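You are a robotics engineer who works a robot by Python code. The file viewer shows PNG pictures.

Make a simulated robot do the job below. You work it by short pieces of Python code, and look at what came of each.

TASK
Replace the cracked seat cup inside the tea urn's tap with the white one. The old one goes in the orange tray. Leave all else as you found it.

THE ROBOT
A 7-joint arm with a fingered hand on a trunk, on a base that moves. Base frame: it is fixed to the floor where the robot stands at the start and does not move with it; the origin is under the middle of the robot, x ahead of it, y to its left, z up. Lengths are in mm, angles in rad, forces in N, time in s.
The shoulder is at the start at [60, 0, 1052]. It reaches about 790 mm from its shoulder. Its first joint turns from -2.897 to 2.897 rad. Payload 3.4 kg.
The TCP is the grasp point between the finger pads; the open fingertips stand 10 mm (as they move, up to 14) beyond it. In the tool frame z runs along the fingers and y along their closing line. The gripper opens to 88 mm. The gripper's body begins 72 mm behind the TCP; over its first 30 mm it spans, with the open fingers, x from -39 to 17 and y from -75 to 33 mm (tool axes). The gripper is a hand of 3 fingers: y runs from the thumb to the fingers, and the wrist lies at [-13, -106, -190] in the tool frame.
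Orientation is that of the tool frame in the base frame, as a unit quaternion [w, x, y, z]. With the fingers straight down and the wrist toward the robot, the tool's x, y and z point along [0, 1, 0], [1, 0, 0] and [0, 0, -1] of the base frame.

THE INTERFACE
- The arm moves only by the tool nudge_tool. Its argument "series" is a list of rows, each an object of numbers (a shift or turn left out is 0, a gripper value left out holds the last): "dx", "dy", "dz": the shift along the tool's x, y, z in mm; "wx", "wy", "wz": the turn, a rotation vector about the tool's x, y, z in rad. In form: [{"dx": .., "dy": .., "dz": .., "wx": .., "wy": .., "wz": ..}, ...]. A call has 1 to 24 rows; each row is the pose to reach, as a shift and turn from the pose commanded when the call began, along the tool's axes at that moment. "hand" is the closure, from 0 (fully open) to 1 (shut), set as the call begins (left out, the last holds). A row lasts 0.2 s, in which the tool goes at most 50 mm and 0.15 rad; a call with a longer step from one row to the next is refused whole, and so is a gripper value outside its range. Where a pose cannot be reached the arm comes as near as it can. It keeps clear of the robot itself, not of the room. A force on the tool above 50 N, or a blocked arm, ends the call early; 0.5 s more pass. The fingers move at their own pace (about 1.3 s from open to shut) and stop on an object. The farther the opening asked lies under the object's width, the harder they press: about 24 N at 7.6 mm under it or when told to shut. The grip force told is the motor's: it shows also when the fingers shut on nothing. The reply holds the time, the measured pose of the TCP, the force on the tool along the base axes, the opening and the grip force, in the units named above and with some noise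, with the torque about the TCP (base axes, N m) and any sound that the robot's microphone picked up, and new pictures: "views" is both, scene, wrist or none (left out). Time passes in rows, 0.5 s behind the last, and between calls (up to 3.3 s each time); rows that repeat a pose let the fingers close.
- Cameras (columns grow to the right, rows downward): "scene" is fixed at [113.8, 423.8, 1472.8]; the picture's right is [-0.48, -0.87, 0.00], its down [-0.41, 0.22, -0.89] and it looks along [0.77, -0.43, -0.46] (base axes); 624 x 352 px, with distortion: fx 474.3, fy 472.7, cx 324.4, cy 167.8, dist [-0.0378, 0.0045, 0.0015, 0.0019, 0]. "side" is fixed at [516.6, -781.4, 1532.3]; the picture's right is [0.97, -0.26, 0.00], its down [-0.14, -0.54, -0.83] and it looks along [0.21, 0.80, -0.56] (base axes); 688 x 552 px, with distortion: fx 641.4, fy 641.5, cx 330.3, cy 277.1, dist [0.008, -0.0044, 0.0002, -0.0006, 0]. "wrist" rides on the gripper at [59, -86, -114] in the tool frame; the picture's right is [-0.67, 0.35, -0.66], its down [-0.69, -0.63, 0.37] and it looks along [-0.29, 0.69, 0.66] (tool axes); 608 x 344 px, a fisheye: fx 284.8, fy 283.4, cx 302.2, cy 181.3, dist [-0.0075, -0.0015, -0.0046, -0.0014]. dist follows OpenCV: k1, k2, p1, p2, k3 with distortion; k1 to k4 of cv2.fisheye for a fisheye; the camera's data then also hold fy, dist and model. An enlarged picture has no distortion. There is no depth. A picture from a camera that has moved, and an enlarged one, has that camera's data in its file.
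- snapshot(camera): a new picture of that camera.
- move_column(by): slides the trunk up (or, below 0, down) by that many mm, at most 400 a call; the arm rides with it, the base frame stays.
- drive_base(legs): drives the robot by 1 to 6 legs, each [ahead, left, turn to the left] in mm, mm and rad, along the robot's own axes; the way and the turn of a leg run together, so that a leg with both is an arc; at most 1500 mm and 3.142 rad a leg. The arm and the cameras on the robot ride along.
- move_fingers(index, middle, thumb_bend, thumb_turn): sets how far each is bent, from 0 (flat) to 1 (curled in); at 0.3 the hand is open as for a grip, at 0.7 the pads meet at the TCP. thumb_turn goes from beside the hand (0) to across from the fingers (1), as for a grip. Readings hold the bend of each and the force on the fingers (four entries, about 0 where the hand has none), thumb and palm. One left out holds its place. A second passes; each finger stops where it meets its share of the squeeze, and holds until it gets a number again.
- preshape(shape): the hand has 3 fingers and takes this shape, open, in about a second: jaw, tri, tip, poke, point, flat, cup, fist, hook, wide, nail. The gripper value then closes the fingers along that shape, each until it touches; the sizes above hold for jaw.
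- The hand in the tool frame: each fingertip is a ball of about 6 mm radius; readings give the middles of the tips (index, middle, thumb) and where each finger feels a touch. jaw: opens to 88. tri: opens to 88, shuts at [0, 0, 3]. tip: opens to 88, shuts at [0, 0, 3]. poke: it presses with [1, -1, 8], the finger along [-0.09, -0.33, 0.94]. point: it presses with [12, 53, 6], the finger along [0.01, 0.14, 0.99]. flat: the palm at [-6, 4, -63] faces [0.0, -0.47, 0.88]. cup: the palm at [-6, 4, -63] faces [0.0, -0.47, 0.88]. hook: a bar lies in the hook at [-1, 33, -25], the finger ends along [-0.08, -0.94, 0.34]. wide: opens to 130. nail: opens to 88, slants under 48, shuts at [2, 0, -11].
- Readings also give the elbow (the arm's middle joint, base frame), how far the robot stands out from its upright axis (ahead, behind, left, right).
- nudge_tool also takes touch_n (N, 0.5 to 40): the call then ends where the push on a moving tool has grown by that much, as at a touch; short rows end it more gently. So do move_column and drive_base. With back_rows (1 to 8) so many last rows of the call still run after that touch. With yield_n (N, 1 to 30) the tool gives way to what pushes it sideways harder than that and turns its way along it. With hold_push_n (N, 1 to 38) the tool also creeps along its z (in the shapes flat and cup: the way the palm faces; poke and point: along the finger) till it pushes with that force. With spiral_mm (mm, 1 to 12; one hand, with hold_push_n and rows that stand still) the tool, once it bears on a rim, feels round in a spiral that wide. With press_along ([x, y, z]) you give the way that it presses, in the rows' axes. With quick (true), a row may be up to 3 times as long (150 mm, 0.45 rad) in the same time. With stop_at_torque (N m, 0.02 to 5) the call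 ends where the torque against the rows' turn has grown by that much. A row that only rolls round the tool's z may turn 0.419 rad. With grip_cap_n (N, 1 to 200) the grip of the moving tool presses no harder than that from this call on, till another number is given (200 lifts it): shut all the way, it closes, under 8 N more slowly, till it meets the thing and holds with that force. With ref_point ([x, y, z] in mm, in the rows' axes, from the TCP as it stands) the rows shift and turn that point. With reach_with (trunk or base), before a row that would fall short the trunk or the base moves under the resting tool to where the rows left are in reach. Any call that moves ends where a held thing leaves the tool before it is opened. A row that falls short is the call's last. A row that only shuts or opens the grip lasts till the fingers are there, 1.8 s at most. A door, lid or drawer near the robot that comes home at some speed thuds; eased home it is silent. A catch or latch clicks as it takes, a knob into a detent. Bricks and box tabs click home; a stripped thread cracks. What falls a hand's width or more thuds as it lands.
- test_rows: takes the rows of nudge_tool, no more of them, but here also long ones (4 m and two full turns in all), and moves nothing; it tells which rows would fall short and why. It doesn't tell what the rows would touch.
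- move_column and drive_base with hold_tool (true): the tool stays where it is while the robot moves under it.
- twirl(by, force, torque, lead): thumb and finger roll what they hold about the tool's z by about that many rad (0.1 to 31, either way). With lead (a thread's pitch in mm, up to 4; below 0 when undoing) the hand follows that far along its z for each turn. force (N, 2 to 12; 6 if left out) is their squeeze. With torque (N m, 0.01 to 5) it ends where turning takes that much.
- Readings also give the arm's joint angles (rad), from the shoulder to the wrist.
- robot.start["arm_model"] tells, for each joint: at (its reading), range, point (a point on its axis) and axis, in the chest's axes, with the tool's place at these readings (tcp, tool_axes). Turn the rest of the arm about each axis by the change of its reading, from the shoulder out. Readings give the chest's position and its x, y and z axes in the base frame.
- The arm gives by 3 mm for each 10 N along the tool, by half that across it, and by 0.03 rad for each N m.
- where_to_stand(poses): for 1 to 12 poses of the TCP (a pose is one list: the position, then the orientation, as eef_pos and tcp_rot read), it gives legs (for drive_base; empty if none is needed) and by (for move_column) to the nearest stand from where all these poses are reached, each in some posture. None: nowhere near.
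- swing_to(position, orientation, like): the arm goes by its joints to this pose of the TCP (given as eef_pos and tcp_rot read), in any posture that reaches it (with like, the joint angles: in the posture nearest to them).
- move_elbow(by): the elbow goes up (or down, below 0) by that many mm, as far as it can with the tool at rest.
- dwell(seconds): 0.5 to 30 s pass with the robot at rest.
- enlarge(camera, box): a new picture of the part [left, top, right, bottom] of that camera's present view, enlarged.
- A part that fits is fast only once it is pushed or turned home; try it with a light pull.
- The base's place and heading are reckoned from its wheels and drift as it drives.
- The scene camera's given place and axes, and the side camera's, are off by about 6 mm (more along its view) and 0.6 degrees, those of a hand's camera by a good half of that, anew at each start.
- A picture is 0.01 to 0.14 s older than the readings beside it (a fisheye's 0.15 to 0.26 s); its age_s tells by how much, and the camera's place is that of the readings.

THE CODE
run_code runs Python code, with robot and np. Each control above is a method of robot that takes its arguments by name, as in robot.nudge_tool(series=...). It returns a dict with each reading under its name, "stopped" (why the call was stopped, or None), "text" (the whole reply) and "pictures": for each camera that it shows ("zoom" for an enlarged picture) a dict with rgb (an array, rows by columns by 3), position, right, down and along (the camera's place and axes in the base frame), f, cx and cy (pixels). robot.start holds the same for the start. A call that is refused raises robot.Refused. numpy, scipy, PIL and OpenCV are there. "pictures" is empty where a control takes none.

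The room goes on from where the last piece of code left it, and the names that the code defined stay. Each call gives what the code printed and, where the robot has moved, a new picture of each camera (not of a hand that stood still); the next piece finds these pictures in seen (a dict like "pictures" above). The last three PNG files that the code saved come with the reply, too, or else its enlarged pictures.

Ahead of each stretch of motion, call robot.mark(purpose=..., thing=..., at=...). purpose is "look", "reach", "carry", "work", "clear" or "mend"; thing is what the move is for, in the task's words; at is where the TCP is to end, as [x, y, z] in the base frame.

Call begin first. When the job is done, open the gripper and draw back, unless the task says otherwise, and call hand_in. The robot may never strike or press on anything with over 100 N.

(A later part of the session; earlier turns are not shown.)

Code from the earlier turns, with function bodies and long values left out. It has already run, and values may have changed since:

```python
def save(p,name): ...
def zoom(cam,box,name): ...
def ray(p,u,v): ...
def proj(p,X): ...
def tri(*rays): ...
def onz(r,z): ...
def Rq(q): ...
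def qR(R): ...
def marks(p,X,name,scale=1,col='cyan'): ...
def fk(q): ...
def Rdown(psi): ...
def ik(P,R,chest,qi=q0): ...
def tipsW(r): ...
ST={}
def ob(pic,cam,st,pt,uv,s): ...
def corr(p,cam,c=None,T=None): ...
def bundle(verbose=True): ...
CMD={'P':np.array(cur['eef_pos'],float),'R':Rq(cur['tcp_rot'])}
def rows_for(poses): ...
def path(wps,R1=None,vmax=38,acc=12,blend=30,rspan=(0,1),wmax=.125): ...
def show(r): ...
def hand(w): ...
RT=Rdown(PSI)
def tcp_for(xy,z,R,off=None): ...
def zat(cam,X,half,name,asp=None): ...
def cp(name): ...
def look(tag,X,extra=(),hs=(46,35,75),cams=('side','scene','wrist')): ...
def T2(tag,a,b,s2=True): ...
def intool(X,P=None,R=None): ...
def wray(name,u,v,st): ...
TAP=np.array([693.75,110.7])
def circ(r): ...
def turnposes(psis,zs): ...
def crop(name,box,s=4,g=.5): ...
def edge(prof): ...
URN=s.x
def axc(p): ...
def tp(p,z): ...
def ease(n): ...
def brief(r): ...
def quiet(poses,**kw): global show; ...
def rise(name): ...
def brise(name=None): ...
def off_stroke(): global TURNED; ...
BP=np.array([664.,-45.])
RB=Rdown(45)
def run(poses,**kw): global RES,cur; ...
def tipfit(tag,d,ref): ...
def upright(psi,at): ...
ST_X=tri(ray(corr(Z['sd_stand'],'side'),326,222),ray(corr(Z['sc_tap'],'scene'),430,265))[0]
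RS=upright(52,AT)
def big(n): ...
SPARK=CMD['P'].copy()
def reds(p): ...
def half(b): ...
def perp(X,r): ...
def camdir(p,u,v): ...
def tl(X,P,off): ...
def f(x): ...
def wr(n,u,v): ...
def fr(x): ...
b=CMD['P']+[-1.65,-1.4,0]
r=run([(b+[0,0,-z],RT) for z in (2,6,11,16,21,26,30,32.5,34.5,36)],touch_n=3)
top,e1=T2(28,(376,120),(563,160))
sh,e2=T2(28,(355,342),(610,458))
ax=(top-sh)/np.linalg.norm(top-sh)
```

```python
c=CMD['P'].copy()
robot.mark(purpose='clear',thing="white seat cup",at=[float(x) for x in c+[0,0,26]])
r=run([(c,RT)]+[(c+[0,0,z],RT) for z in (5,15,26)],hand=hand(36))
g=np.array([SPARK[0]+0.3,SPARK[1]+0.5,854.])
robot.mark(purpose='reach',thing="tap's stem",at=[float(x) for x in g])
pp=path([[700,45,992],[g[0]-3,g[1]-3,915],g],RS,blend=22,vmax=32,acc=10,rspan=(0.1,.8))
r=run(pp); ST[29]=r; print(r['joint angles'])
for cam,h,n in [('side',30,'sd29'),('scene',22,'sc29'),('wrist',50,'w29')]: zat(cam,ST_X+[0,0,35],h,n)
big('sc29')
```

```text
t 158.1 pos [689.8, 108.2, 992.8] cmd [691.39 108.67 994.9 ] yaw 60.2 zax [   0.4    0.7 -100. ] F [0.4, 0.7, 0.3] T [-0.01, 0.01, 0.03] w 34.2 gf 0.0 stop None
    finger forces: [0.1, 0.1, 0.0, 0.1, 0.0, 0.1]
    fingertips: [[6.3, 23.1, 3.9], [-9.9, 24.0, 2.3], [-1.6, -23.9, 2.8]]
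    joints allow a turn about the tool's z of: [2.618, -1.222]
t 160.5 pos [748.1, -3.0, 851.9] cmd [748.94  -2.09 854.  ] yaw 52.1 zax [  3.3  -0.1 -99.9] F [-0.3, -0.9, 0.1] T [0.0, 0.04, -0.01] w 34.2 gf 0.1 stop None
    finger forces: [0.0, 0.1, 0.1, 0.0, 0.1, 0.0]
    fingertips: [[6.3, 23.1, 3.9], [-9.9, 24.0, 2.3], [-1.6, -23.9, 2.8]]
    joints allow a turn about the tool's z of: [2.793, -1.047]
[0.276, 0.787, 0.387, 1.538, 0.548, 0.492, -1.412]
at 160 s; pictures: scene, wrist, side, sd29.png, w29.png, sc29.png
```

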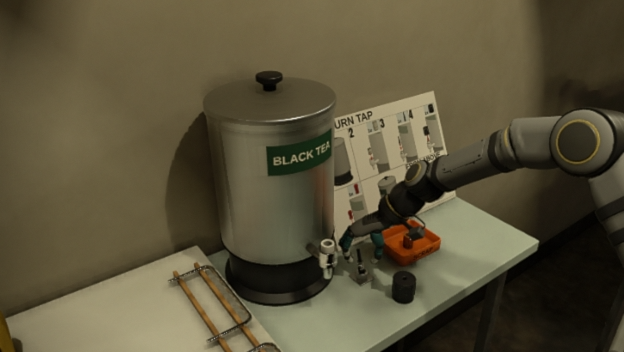

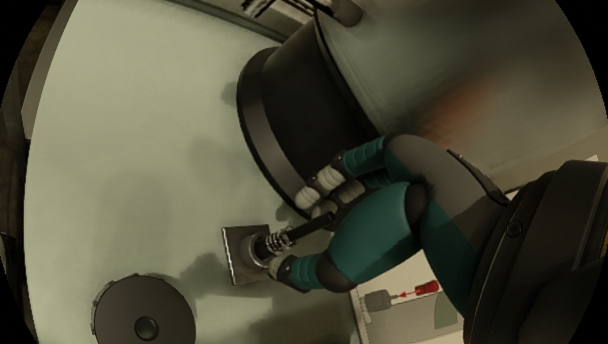

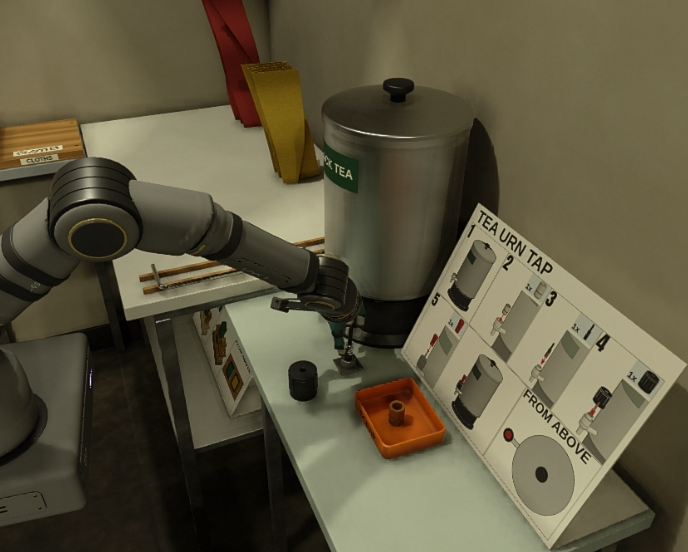

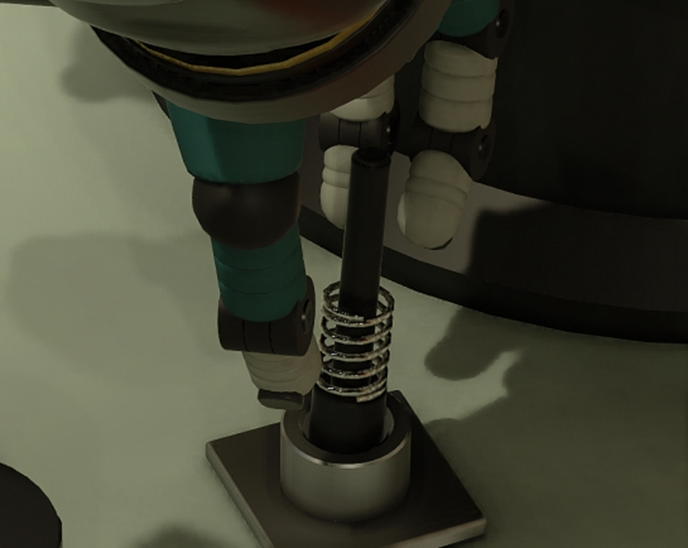

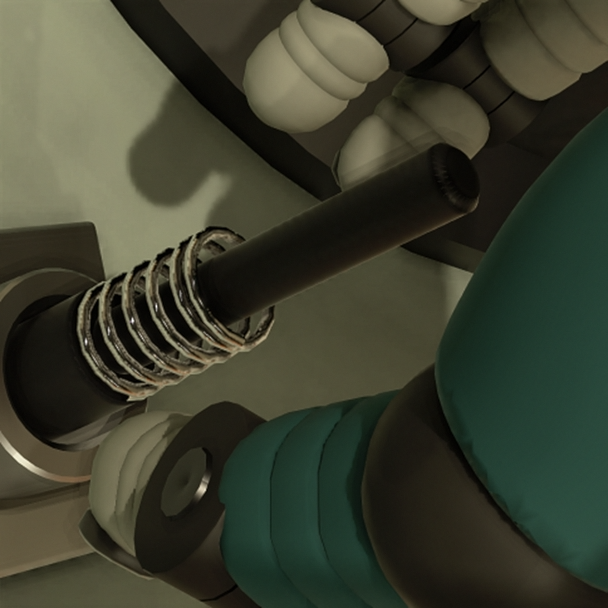

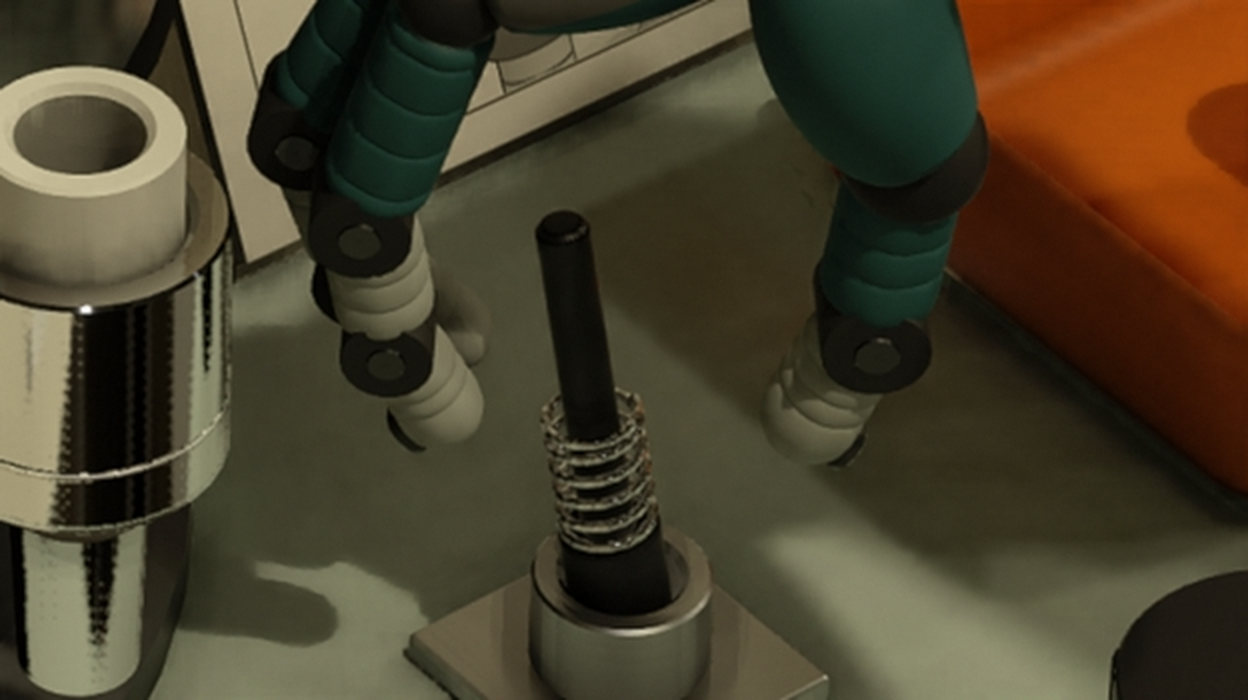

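```python
o=tipfit(29,{'index':((349,203),(441,401)),'middle':((429,219),(445,327)),'thumb':((285,365),(815,415))},top+ax*(850-top[2])/ax[2])
print('upright rod',intool([752.6,-3.1,850]))
```

```text
index [759.8   20.8  849.69] tool [ 5.67 24.63  4.67] 0.35
middle [772.67  12.47 849.72] tool [-9.61 25.99  5.08] 0.23
thumb [735.55 -20.55 849.3 ] tool [ -0.68 -22.88   4.25] 0.41
ref [-3.38  7.02  4.24]
upright rod [-3.39  1.37  4.12]
at 160 s; pictures: none, as the robot has not moved
```

```python
g=CMD['P']+RS@np.array([-1.6,1.2,-2.0])
r=run([(g,RS)]*8,hand=hand(0.6),grip_cap_n=5); print(circ(r),r['bend']); ST[30]=r
for cam,h,n in [('side',30,'sd30'),('scene',22,'sc30')]: zat(cam,ST_X+[0,0,35],h,n)
big('sc30')
```

```text
t 162.6 pos [749.0, -1.8, 854.3] cmd [750.87  -2.13 856.07] yaw 52.1 zax [  3.3  -0.1 -99.9] F [0.2, 0.3, -0.3] T [0.03, 0.0, -0.01] w 0.0 gf 2.9 stop None
    mean force: [-0.03, -0.21, 0.09]
    finger forces: [2.2, 3.3, 0.0, 0.0, 3.5, 0.1]
    fingertips: [[4.5, 1.2, 3.1], [-9.6, 4.3, 4.0], [0.2, -6.9, 2.8]]
    touch: [[1.5, 1.3, 3.2], [-6.7, 2.9, 3.7], [-2.5, -2.7, 2.5]]
    joints allow a turn about the tool's z of: [2.793, -1.047]
(array([-3.14,  0.06]), np.float64(7.724289506627481)) [0.71, 0.7, 0.69, 1.0]
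at 163 s; pictures: scene, wrist, side, sd30.png, sc30.png
```

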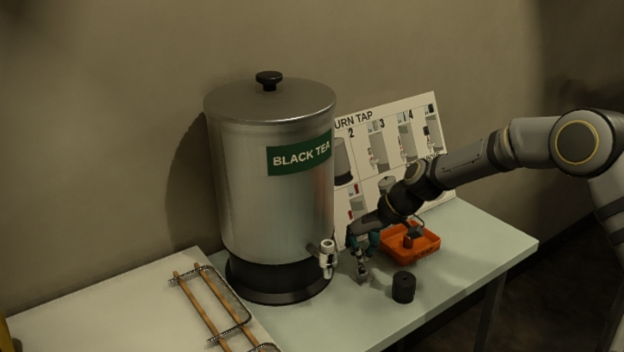

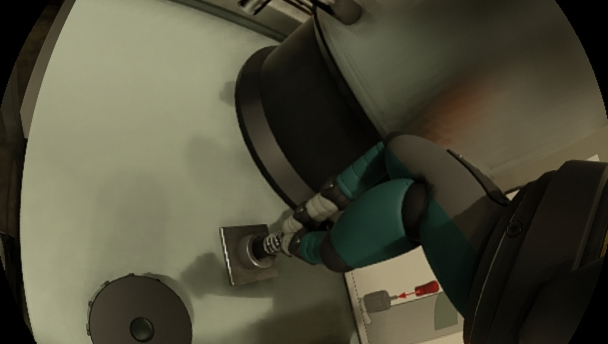

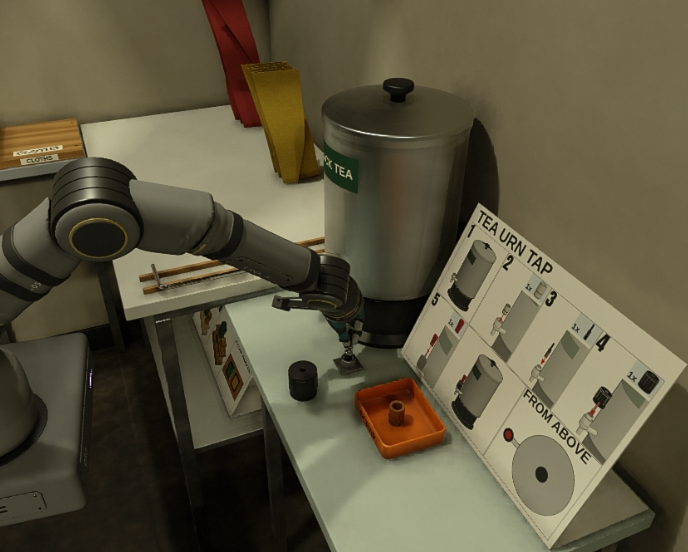

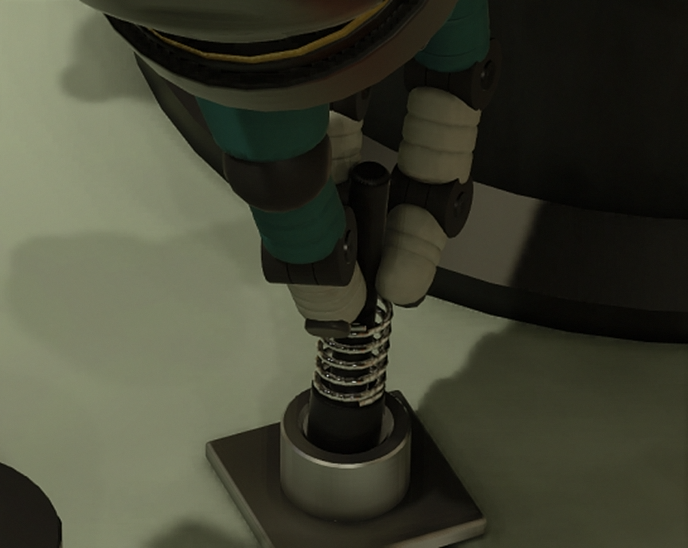

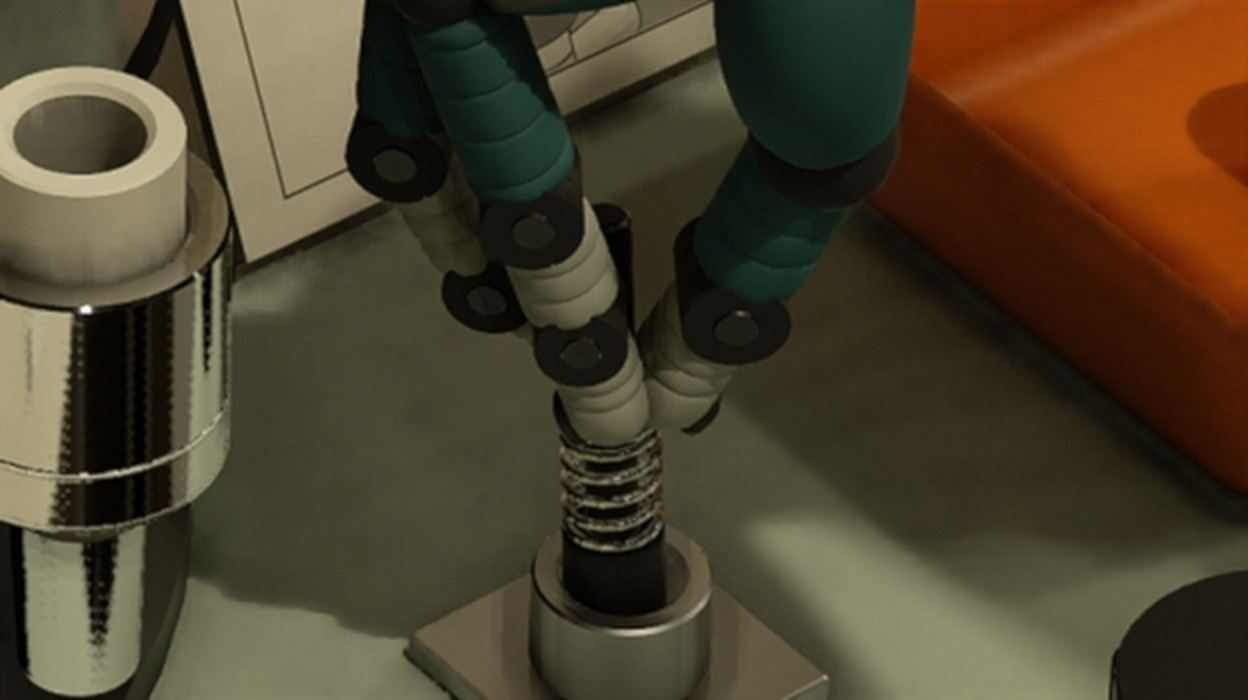

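```python
top,e1=T2(30,(372,171),(608,216)); print(top,e1)
c=CMD['P'].copy()
robot.mark(purpose='carry',thing="tap's stem",at=[691.,110.,999.])
r=run([(c+[-.05*min(z,14),0,z],RS) for z in (2,7,15,25,33)]); print(circ(r)); ST[31]=r
for cam,h,n in [('side',32,'sd31'),('scene',24,'sc31')]: zat(cam,ST_X+[0,0,55],h,n)
big('sc31')
```

```text
[756.75  -1.3  874.28] [0.49519482490546773, 0.4951948249053079]
t 164.1 pos [749.8, -2.7, 888.6] cmd [750.17  -2.13 889.07] yaw 52.1 zax [  3.6   0.  -99.9] F [-0.5, 0.6, 0.2] T [0.03, -0.02, -0.01] w 0.0 gf 3.6 stop None
    finger forces: [2.3, 3.5, 0.1, 0.0, 3.5, 0.0]
    fingertips: [[4.5, 1.2, 3.1], [-9.6, 4.3, 4.0], [0.2, -6.4, 1.3]]
    touch: [[0.7, 1.1, 2.9], [-5.9, 3.6, 3.9], [-1.2, -1.9, 3.0]]
    joints allow a turn about the tool's z of: [2.793, -1.047]
(array([-3.05,  0.46]), np.float64(7.590416638029626))
at 164 s; pictures: scene, wrist, side, sd31.png, sc31.png
```

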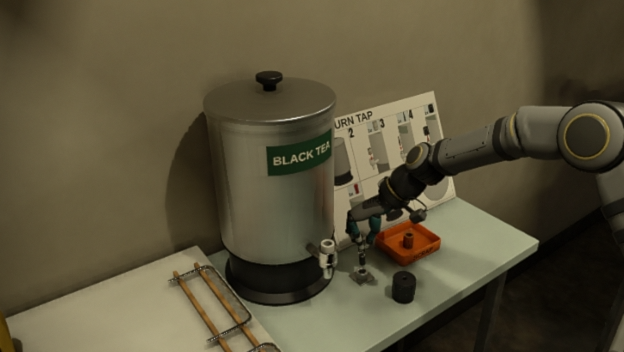

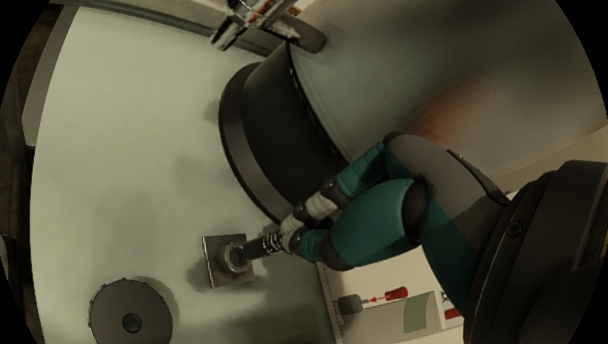

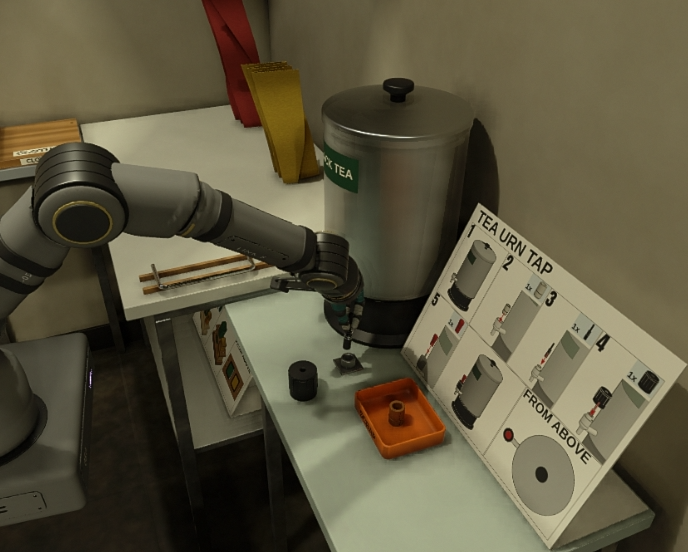

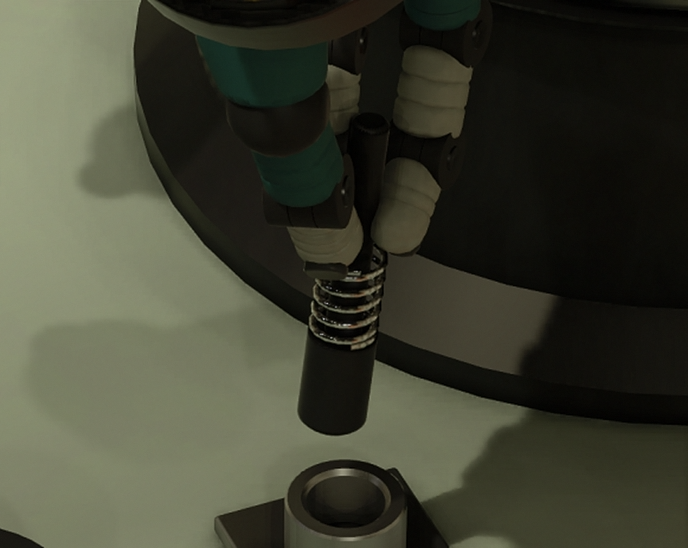

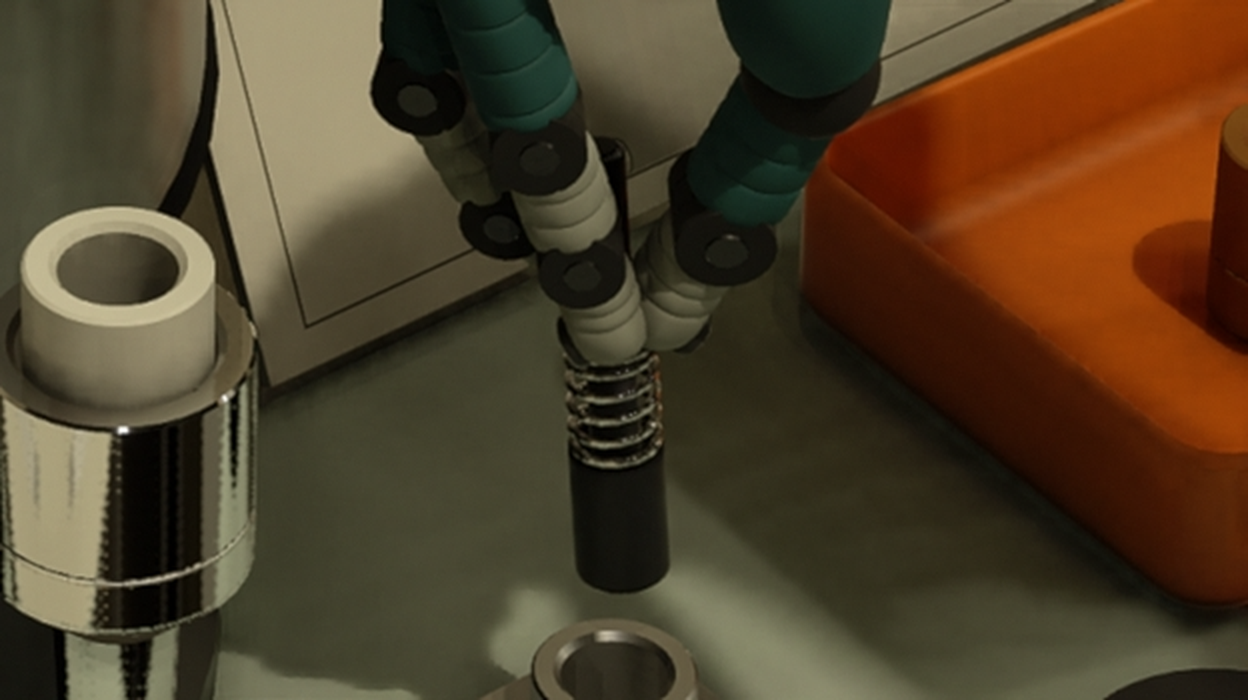

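```python
top,e1=T2(31,(369.5,122),(602,150)); foot,e2=T2(31,(331.5,413),(622.5,563))
ax=(top-foot)/np.linalg.norm(top-foot); print(top,foot,e1,e2,'len',np.linalg.norm(top-foot),'lean',np.degrees(ax[:2]))
FT=intool(foot); AT=CMD['R'].T@ax; print(FT,AT)
RS2=upright(58,AT)
g=np.array([*TAP,970+10.])-RS2@FT; print(g)
pp=path([CMD['P']+[-10,-6,60],[700,30,1040],g+[0,0,14],g],RS2,blend=30,vmax=28,acc=7,rspan=(0.05,.85))
print(np.array([np.r_[p+R@FT,np.linalg.norm(p[:2]-URN[:2])-URN[2]] for p,R in pp])); t=robot.test_rows(series=rows_for(pp))['text']; assert 'every row' in t
r=run(pp); print(circ(r),r['joint angles']); ST[32]=r
for cam,h,n in [('side',32,'sd32'),('scene',28,'sc32')]: zat(cam,[*TAP,1008],h,n)
big('sc32')
```

```text
[756.56  -0.16 907.73] [749.79  -2.01 839.31] [0.05575369874996964, 0.05575369875023953] [0.06608263605517681, 0.06608263605519167] len 68.77589234979379 lean [5.64 1.55]
[ 1.74 -1.17 49.72] [-0.09  0.1  -0.99]
[ 689.41  108.78 1029.53]
[[748.66  -2.69 846.1   64.15]
 [746.59  -3.99 859.68  66.65]
 [743.48  -5.44 880.04  70.26]
 [736.96  -2.63 906.56  73.22]
 [727.82   5.97 931.01  74.37]
 [718.04  16.13 954.67  75.92]
 [708.42  28.28 977.34  77.29]
 [701.31  51.1  990.43  72.72]
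 [697.96  78.64 992.55  66.01]
 [695.29  99.23 992.47  63.36]
 [693.75 110.7  986.92  62.91]
 [693.75 110.7  980.    62.91]]
t 166.9 pos [688.4, 108.3, 1028.9] cmd [ 689.41  108.78 1029.53] yaw 58.3 zax [ 12.7   4.5 -99.1] F [0.4, 0.3, 0.3] T [0.0, -0.01, -0.01] w 0.0 gf 3.3 stop None
    finger forces: [2.6, 3.6, 0.0, 0.0, 3.4, 0.1]
    fingertips: [[4.5, 1.2, 3.1], [-9.6, 4.3, 4.0], [0.9, -6.0, 2.2]]
    touch: [[0.3, 1.5, 2.7], [-6.3, 3.2, 4.4], [-0.9, -0.9, 2.4]]
    joints allow a turn about the tool's z of: [0.349, -1.396]
(array([-3.05,  0.48]), np.float64(7.584881103733693)) [0.15, 0.312, 0.478, 1.672, 0.506, 0.625, -1.105]
at 167 s; pictures: scene, wrist, side, sd32.png, sc32.png
```

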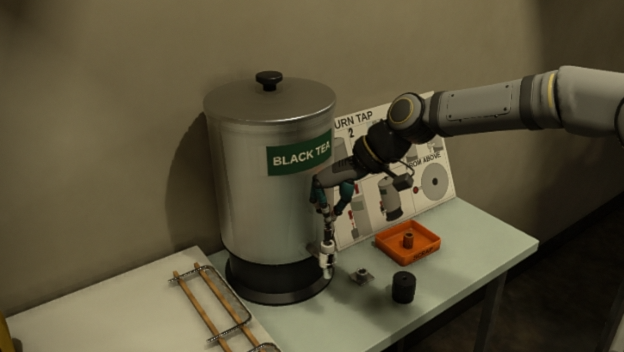

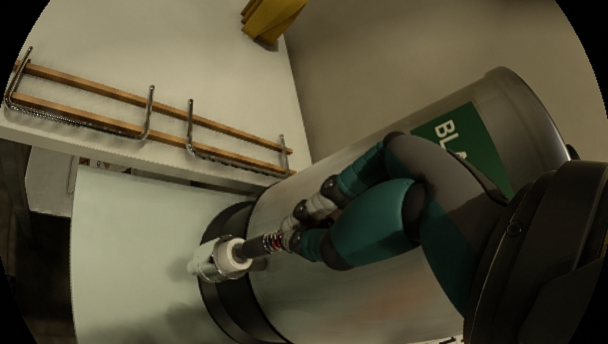

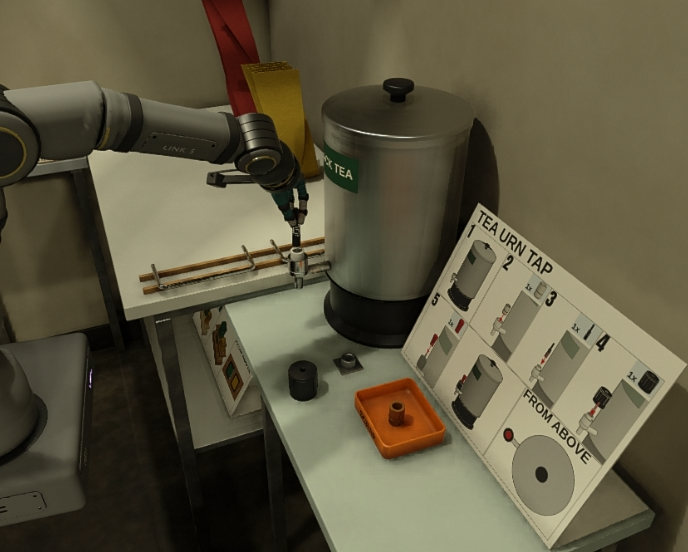

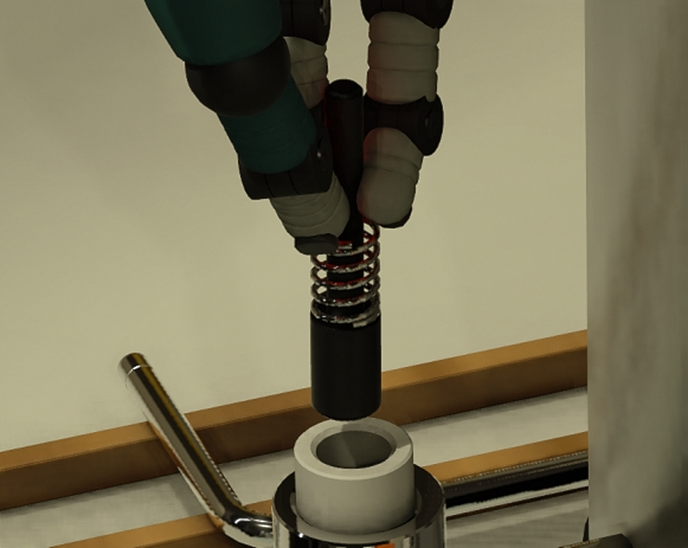

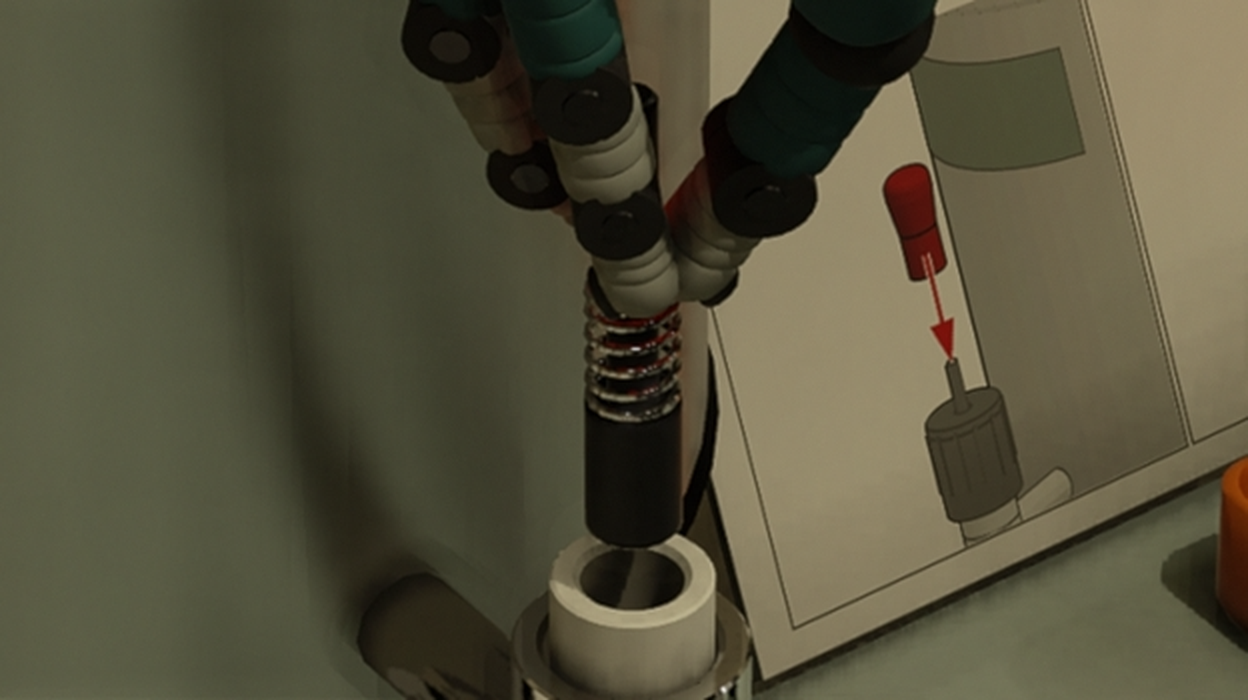

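```python
top,e1=T2(32,(344.5,87),(633,96)); foot,e2=T2(32,(346.5,402),(634,521)); hole,e3=T2(32,(353.5,448),(633,578))
ax=(top-foot)/np.linalg.norm(top-foot); print(top,foot,hole,'lean',np.degrees(ax[:2]),'offset',hole-foot)
d=hole-foot; assert np.abs(d[:2]).max()<3
b=CMD['P']+[d[0]-0.15,d[1],0]; dz=top[2]-1019.1; print('to go',dz)
r=run([(b+[0,0,-z],RS2) for z in (1,4,8,12,16,20,24,dz-3,dz-1,dz+1,dz+2.5)],touch_n=2); print(circ(r)); ST[33]=r
for cam,h,n in [('side',32,'sd33'),('scene',28,'sc33')]: zat(cam,[*TAP,990],h,n)
big('sc33')
```

```text
[ 693.89  110.68 1049.53] [692.45 111.29 980.45] [693.44 110.96 969.92] lean [ 1.19 -0.51] offset [  0.98  -0.33 -10.53]
to go 30.432692393563343
t 169.7 pos [689.4, 109.0, 999.6] cmd [690.24 108.44 999.6 ] yaw 58.3 zax [ 12.7   4.5 -99.1] F [0.9, 0.9, 1.1] T [-0.02, 0.0, -0.04] w 0.0 gf 3.6 stop stopped in row 11: the force on the tool changed by as much as was asked; the commanded pose now lies on the row's line, as far along as the tool got
    finger forces: [2.8, 5.3, 0.0, 0.0, 3.9, 0.0]
    fingertips: [[4.5, 1.2, 3.1], [-9.6, 4.3, 4.0], [0.9, -6.0, 2.2]]
    touch: [[1.6, 1.8, 2.9], [-6.4, 3.0, 5.4], [-1.0, -1.5, 3.1]]
    joints allow a turn about the tool's z of: [0.349, -1.571]
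    stopped in row 11: the force on the tool changed by as much as was asked; the commanded pose now lies on the row's line, as far along as the tool got
(array([-3.05,  0.48]), np.float64(7.584881103733693))
at 170 s; pictures: scene, wrist, side, sd33.png, sc33.png
```

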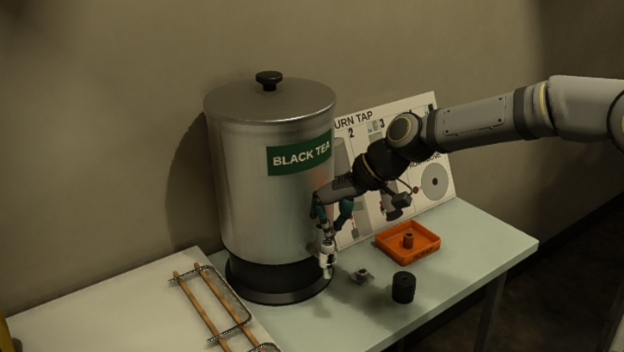

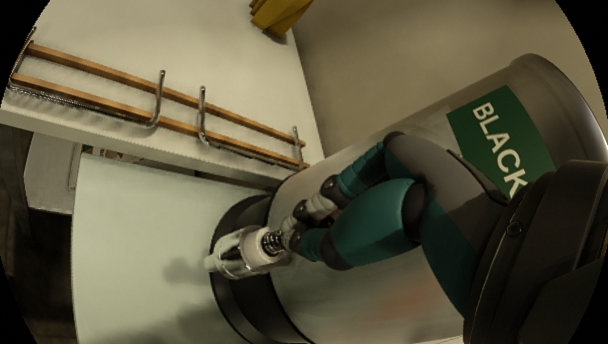

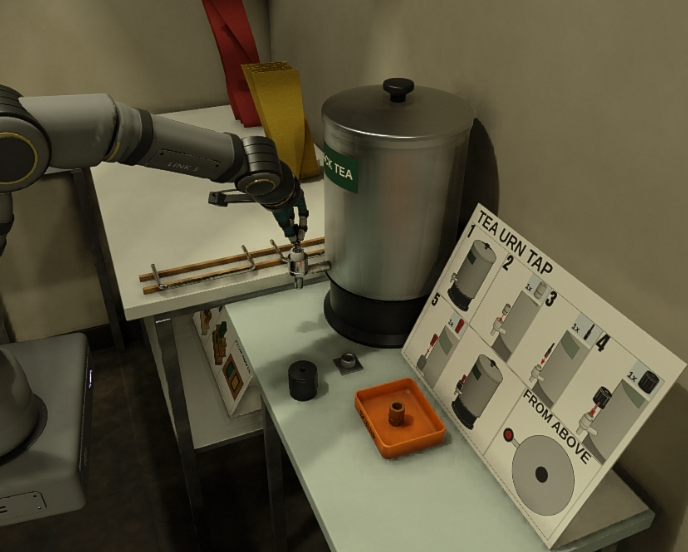

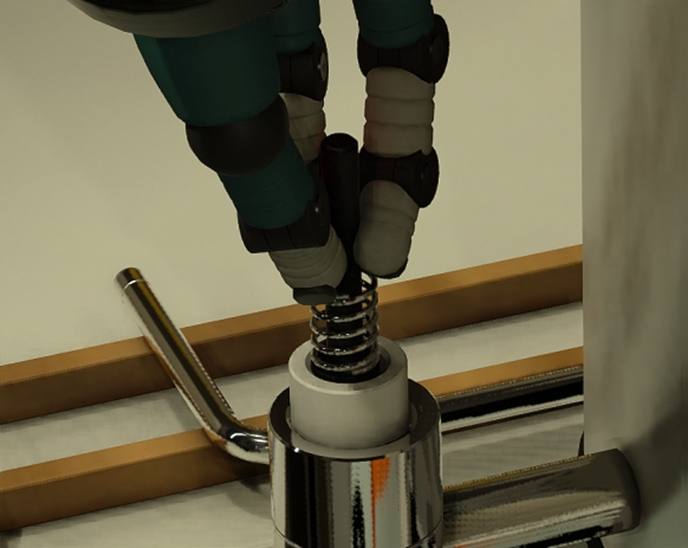

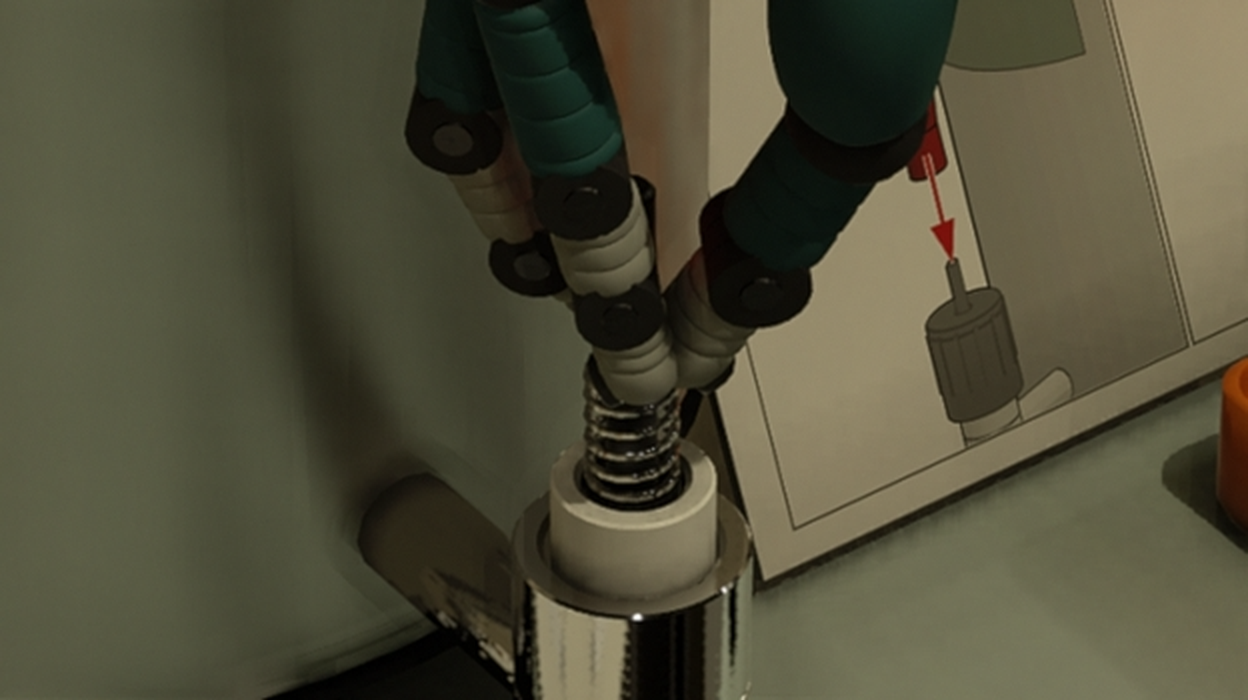

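```python
print(T2(33,(339,141),(630,188)))
for cam,h,n in [('side',32,'sd34'),('scene',24,'sc34')]: zat(cam,[*BP,826],h,n)
big('sc34')
```

```text
(array([ 693.03,  111.66, 1019.3 ]), [0.24654035843878108, 0.24654035843882924])
at 170 s; pictures: sd34.png, sc34.png
```

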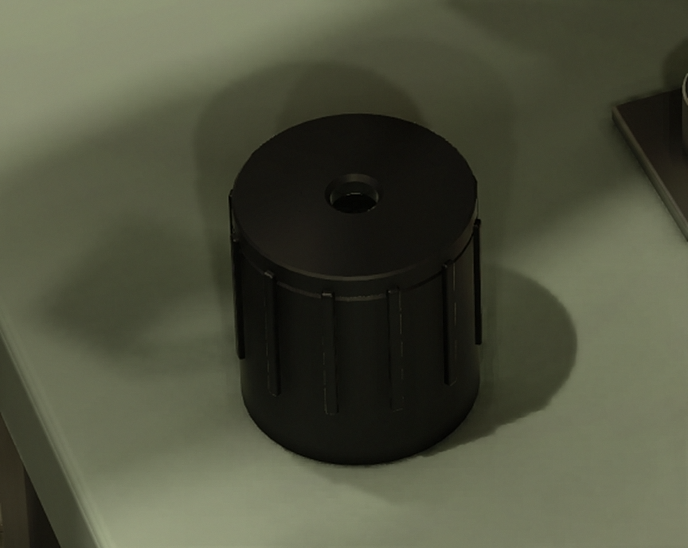

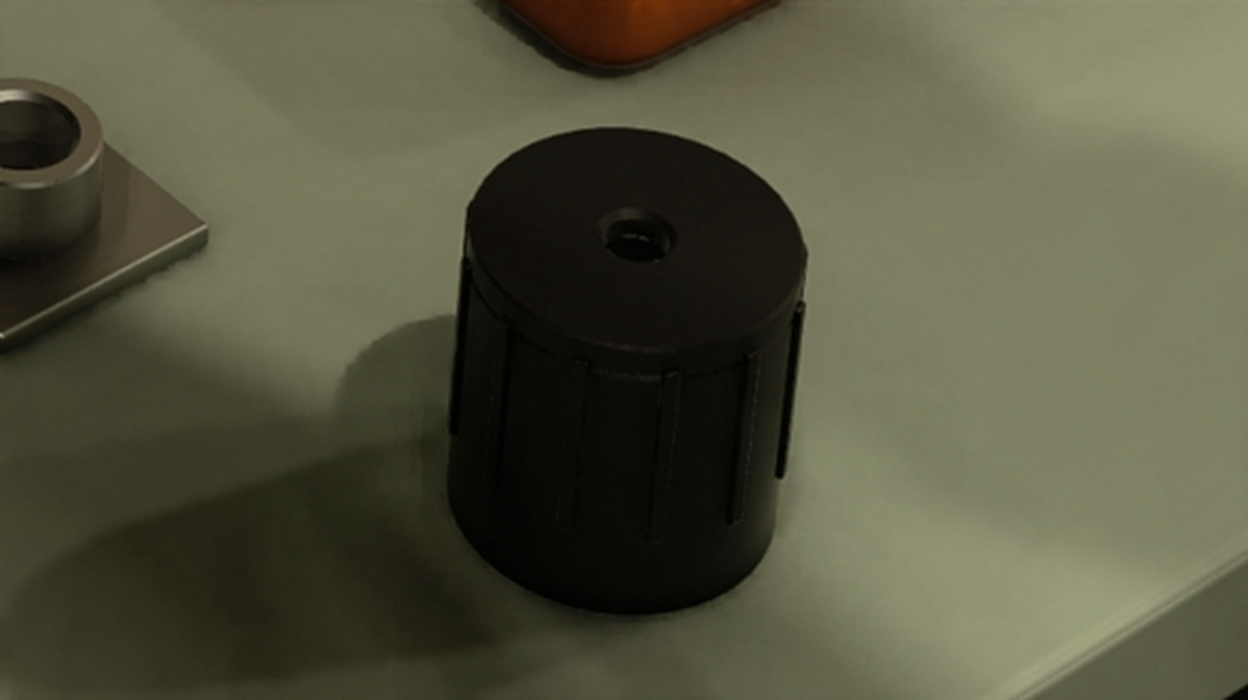

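```python
BT,e=T2(34,(354,193),(637,234)); print(BT,e)
c=CMD['P'].copy()
robot.mark(purpose='clear',thing="tap's stem",at=[float(x) for x in c+[0,0,40]])
r=run([(c,RS2)]+[(c+[0,0,z],RS2) for z in (7,22,38)],hand=hand(58),grip_cap_n=12)
g=tcp_for(BT[:2],830,RB,[-0.8,0.8])
robot.mark(purpose='reach',thing="tap's bonnet",at=[float(x) for x in g])
pp=path([[675,20,1040],[g[0],g[1],900],g],RB,blend=35,vmax=34,acc=10,rspan=(0.1,.75))
t=robot.test_rows(series=rows_for(pp))['text']; assert 'every row' in t
r=run(pp); ST[35]=r; print(r['joint angles'])
for cam,h,n in [('side',36,'sd35'),('scene',26,'sc35'),('wrist',60,'w35')]: zat(cam,[*BT[:2],838],h,n)
big('sc35')
```

```text
[665.22 -45.42 846.95] [0.1774475278970116, 0.17744752789711285]
t 171.8 pos [687.9, 107.2, 1036.9] cmd [ 690.24  108.44 1037.6 ] yaw 58.3 zax [ 12.7   4.5 -99.1] F [-0.1, 0.1, 0.2] T [-0.01, 0.03, 0.04] w 58.4 gf 0.1 stop None
    finger forces: [0.0, 0.0, 0.0, 0.0, 0.1, 0.0]
    fingertips: [[4.8, 34.1, 3.1], [-9.7, 35.5, 2.7], [-0.5, -36.0, 3.7]]
    joints allow a turn about the tool's z of: [0.349, -1.396]
t 174.7 pos [663.5, -45.3, 829.1] cmd [664.09 -45.42 830.  ] yaw 44.8 zax [   0.1    0.2 -100. ] F [-0.1, -0.3, -0.7] T [-0.01, 0.0, 0.01] w 58.4 gf 0.0 stop None
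    finger forces: [0.1, 0.0, 0.0, 0.0, 0.0, 0.0]
    fingertips: [[4.8, 34.1, 3.1], [-9.7, 35.5, 2.7], [-0.5, -36.0, 3.7]]
    joints allow a turn about the tool's z of: [6.283, -2.793]
[0.531, 0.618, 0.504, 1.981, 0.855, 0.305, -1.733]
at 175 s; pictures: scene, wrist, side, sd35.png, w35.png, sc35.png
```

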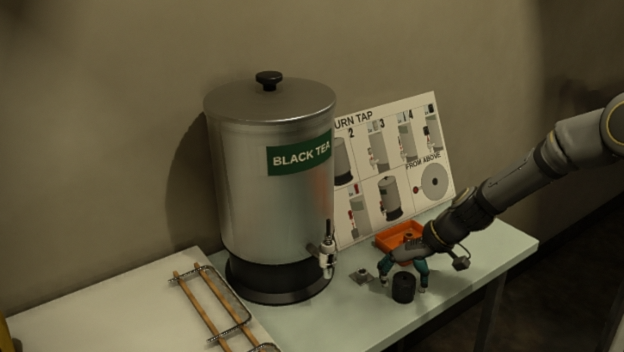

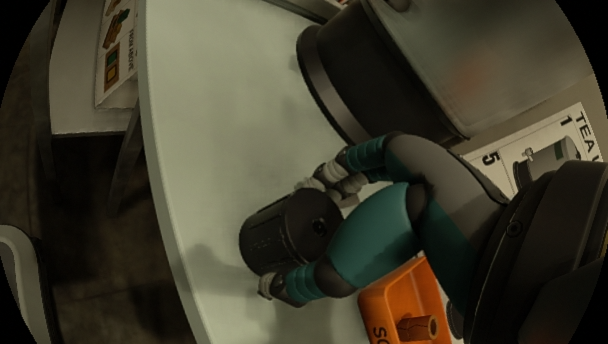

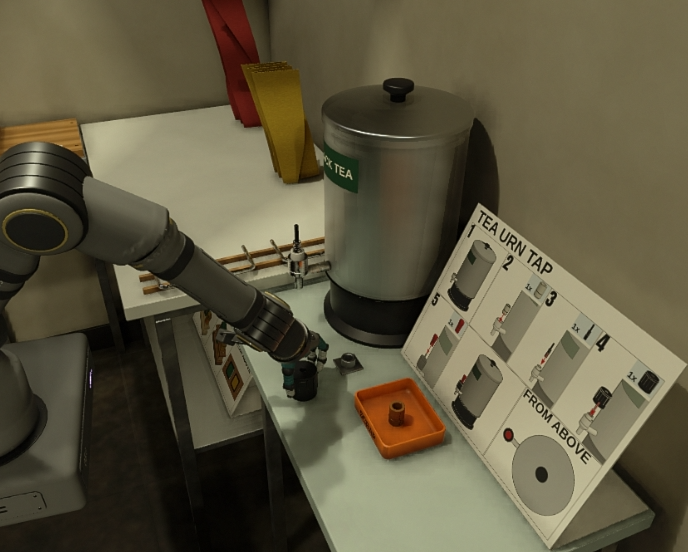

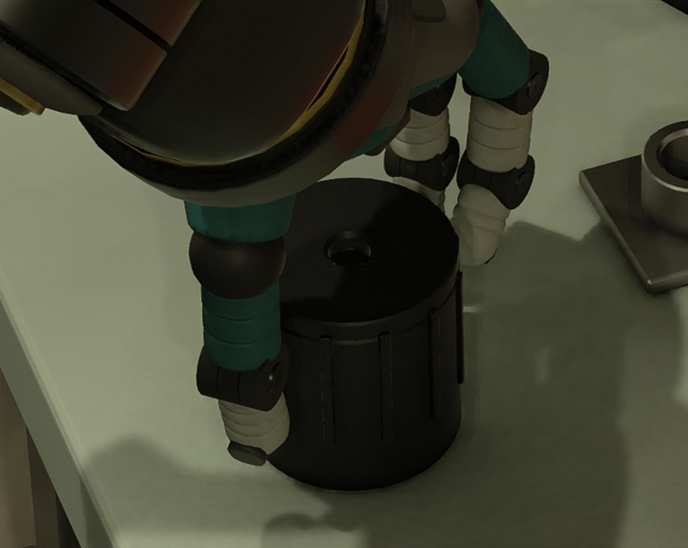

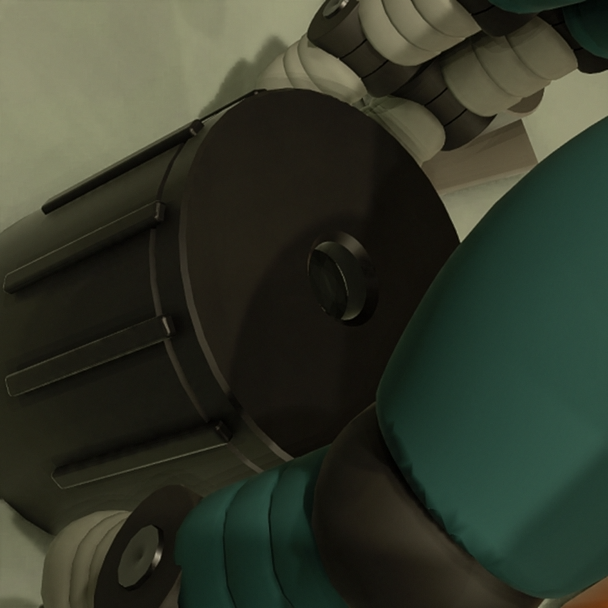

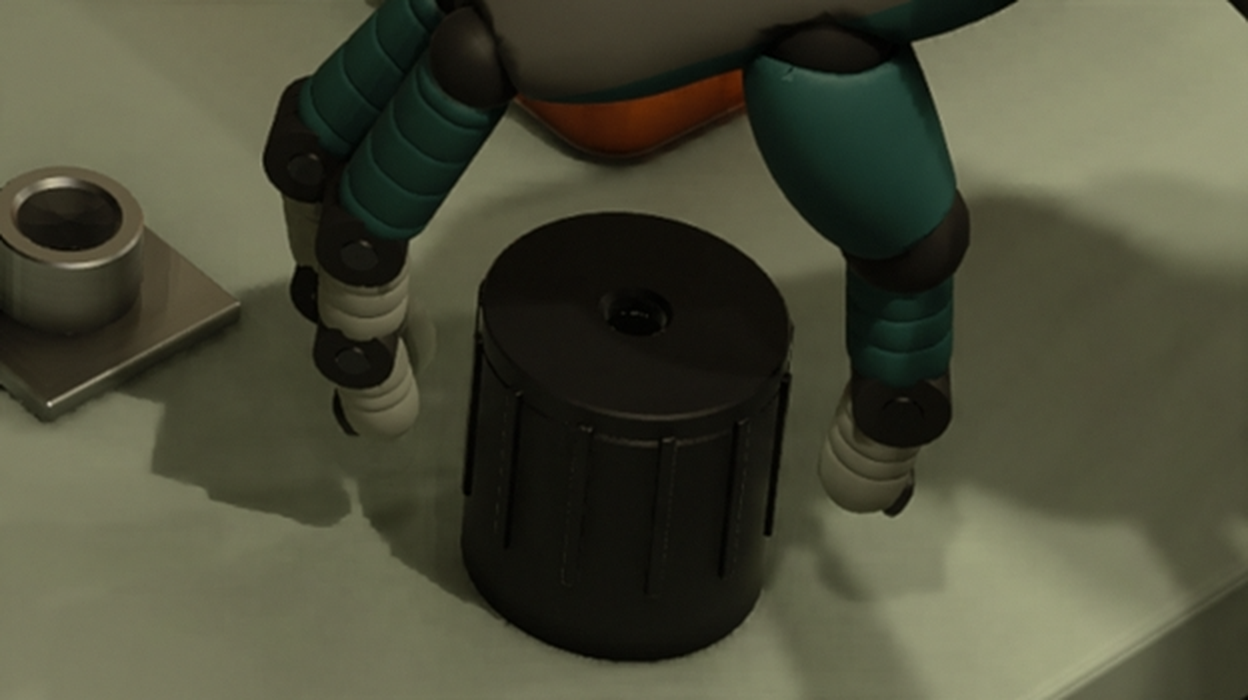

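```python
o=tipfit(35,{'middle':((473,240),(398,340)),'thumb':((258,428),(862,470))},BT)
ref=intool(BT); m=intool(o['middle']); th=intool(o['thumb'])
xoff=((m[0]+9.2)+(th[0]-0.2))/2; yoff=(m[1]+th[1])/2
print('wrist says',onz(wr('w35',342,278),ref[2]-((m[2]+th[2])/2-2.9)),'fixed say',ref[0]-xoff,ref[1]-yoff)
d=np.array([ref[0]-xoff+0.5,ref[1]-yoff+0.5,0]); print(d); assert np.abs(d).max()<3.5
g=CMD['P']+RB@d
r=run([(g,RB)]*4,hand=hand(33),grip_cap_n=12); print(circ(r))
robot.mark(purpose='carry',thing="tap's bonnet",at=[692.9,111.,985.])
goal=tcp_for(TAP,1058,Rdown(75),[-0.8,0.3])
pp=path([g+[0,0,60],[672,15,1062],goal+[0,0,6],goal],Rdown(75),blend=35,vmax=32,acc=8,rspan=(0.15,.9))
t=robot.test_rows(series=rows_for(pp))['text']; assert 'every row' in t
r=run(pp); print(circ(r),r['joint angles']); ST[36]=r
for cam,h,n in [('side',40,'sd36'),('scene',34,'sc36')]: zat(cam,[*TAP,1030],h,n)
big('sc36')
```

```text
middle [696.22 -26.32 825.41] tool [-9.21 36.22  4.59] 0.1
thumb [640.25 -70.02 825.2 ] tool [ -0.54 -34.25   4.8 ] 0.03
ref [ -0.8    0.8  -16.95]
wrist says [  0.89  -1.36 -18.75] fixed say -0.4255926011542046 -0.18861156550086144
[0.07 0.31 0.  ]
t 176.2 pos [664.4, -46.0, 828.8] cmd [664.26 -45.15 830.  ] yaw 44.8 zax [   0.1    0.2 -100. ] F [0.0, 0.6, 0.1] T [0.03, 0.0, 0.01] w 38.0 gf 11.9 stop None
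    mean force: [0.49, 0.33, -0.26]
    finger forces: [7.2, 4.0, 0.1, 0.0, 11.2, 0.0]
    fingertips: [[5.7, 25.0, 3.0], [-8.6, 23.5, 3.5], [0.0, -25.7, 2.0]]
    touch: [[4.3, 20.9, 2.4], [-6.8, 20.8, 2.7], [0.8, -21.8, 2.0]]
    joints allow a turn about the tool's z of: [6.283, -2.793]
(array([ 1.11, -0.15]), np.float64(25.569732591387098))
t 179.6 pos [692.9, 111.2, 1058.3] cmd [ 692.9   110.62 1058.  ] yaw 74.8 zax [   0.4    0.3 -100. ] F [0.5, -0.6, -0.4] T [0.0, -0.02, 0.02] w 37.4 gf 11.7 stop None
    finger forces: [7.1, 3.5, 0.1, 0.1, 10.7, 0.1]
    fingertips: [[5.7, 25.0, 3.0], [-8.6, 23.5, 3.5], [-0.8, -26.3, 1.9]]
    touch: [[4.9, 21.5, 2.8], [-7.9, 21.0, 3.3], [-0.2, -22.5, 1.8]]
    joints allow a turn about the tool's z of: [2.618, -0.698]
(array([ 1.14, -0.48]), np.float64(25.888541726456165)) [0.096, 0.508, 0.469, 1.276, 0.368, 1.07, -1.148]
at 180 s; pictures: scene, wrist, side, sd36.png, sc36.png
```

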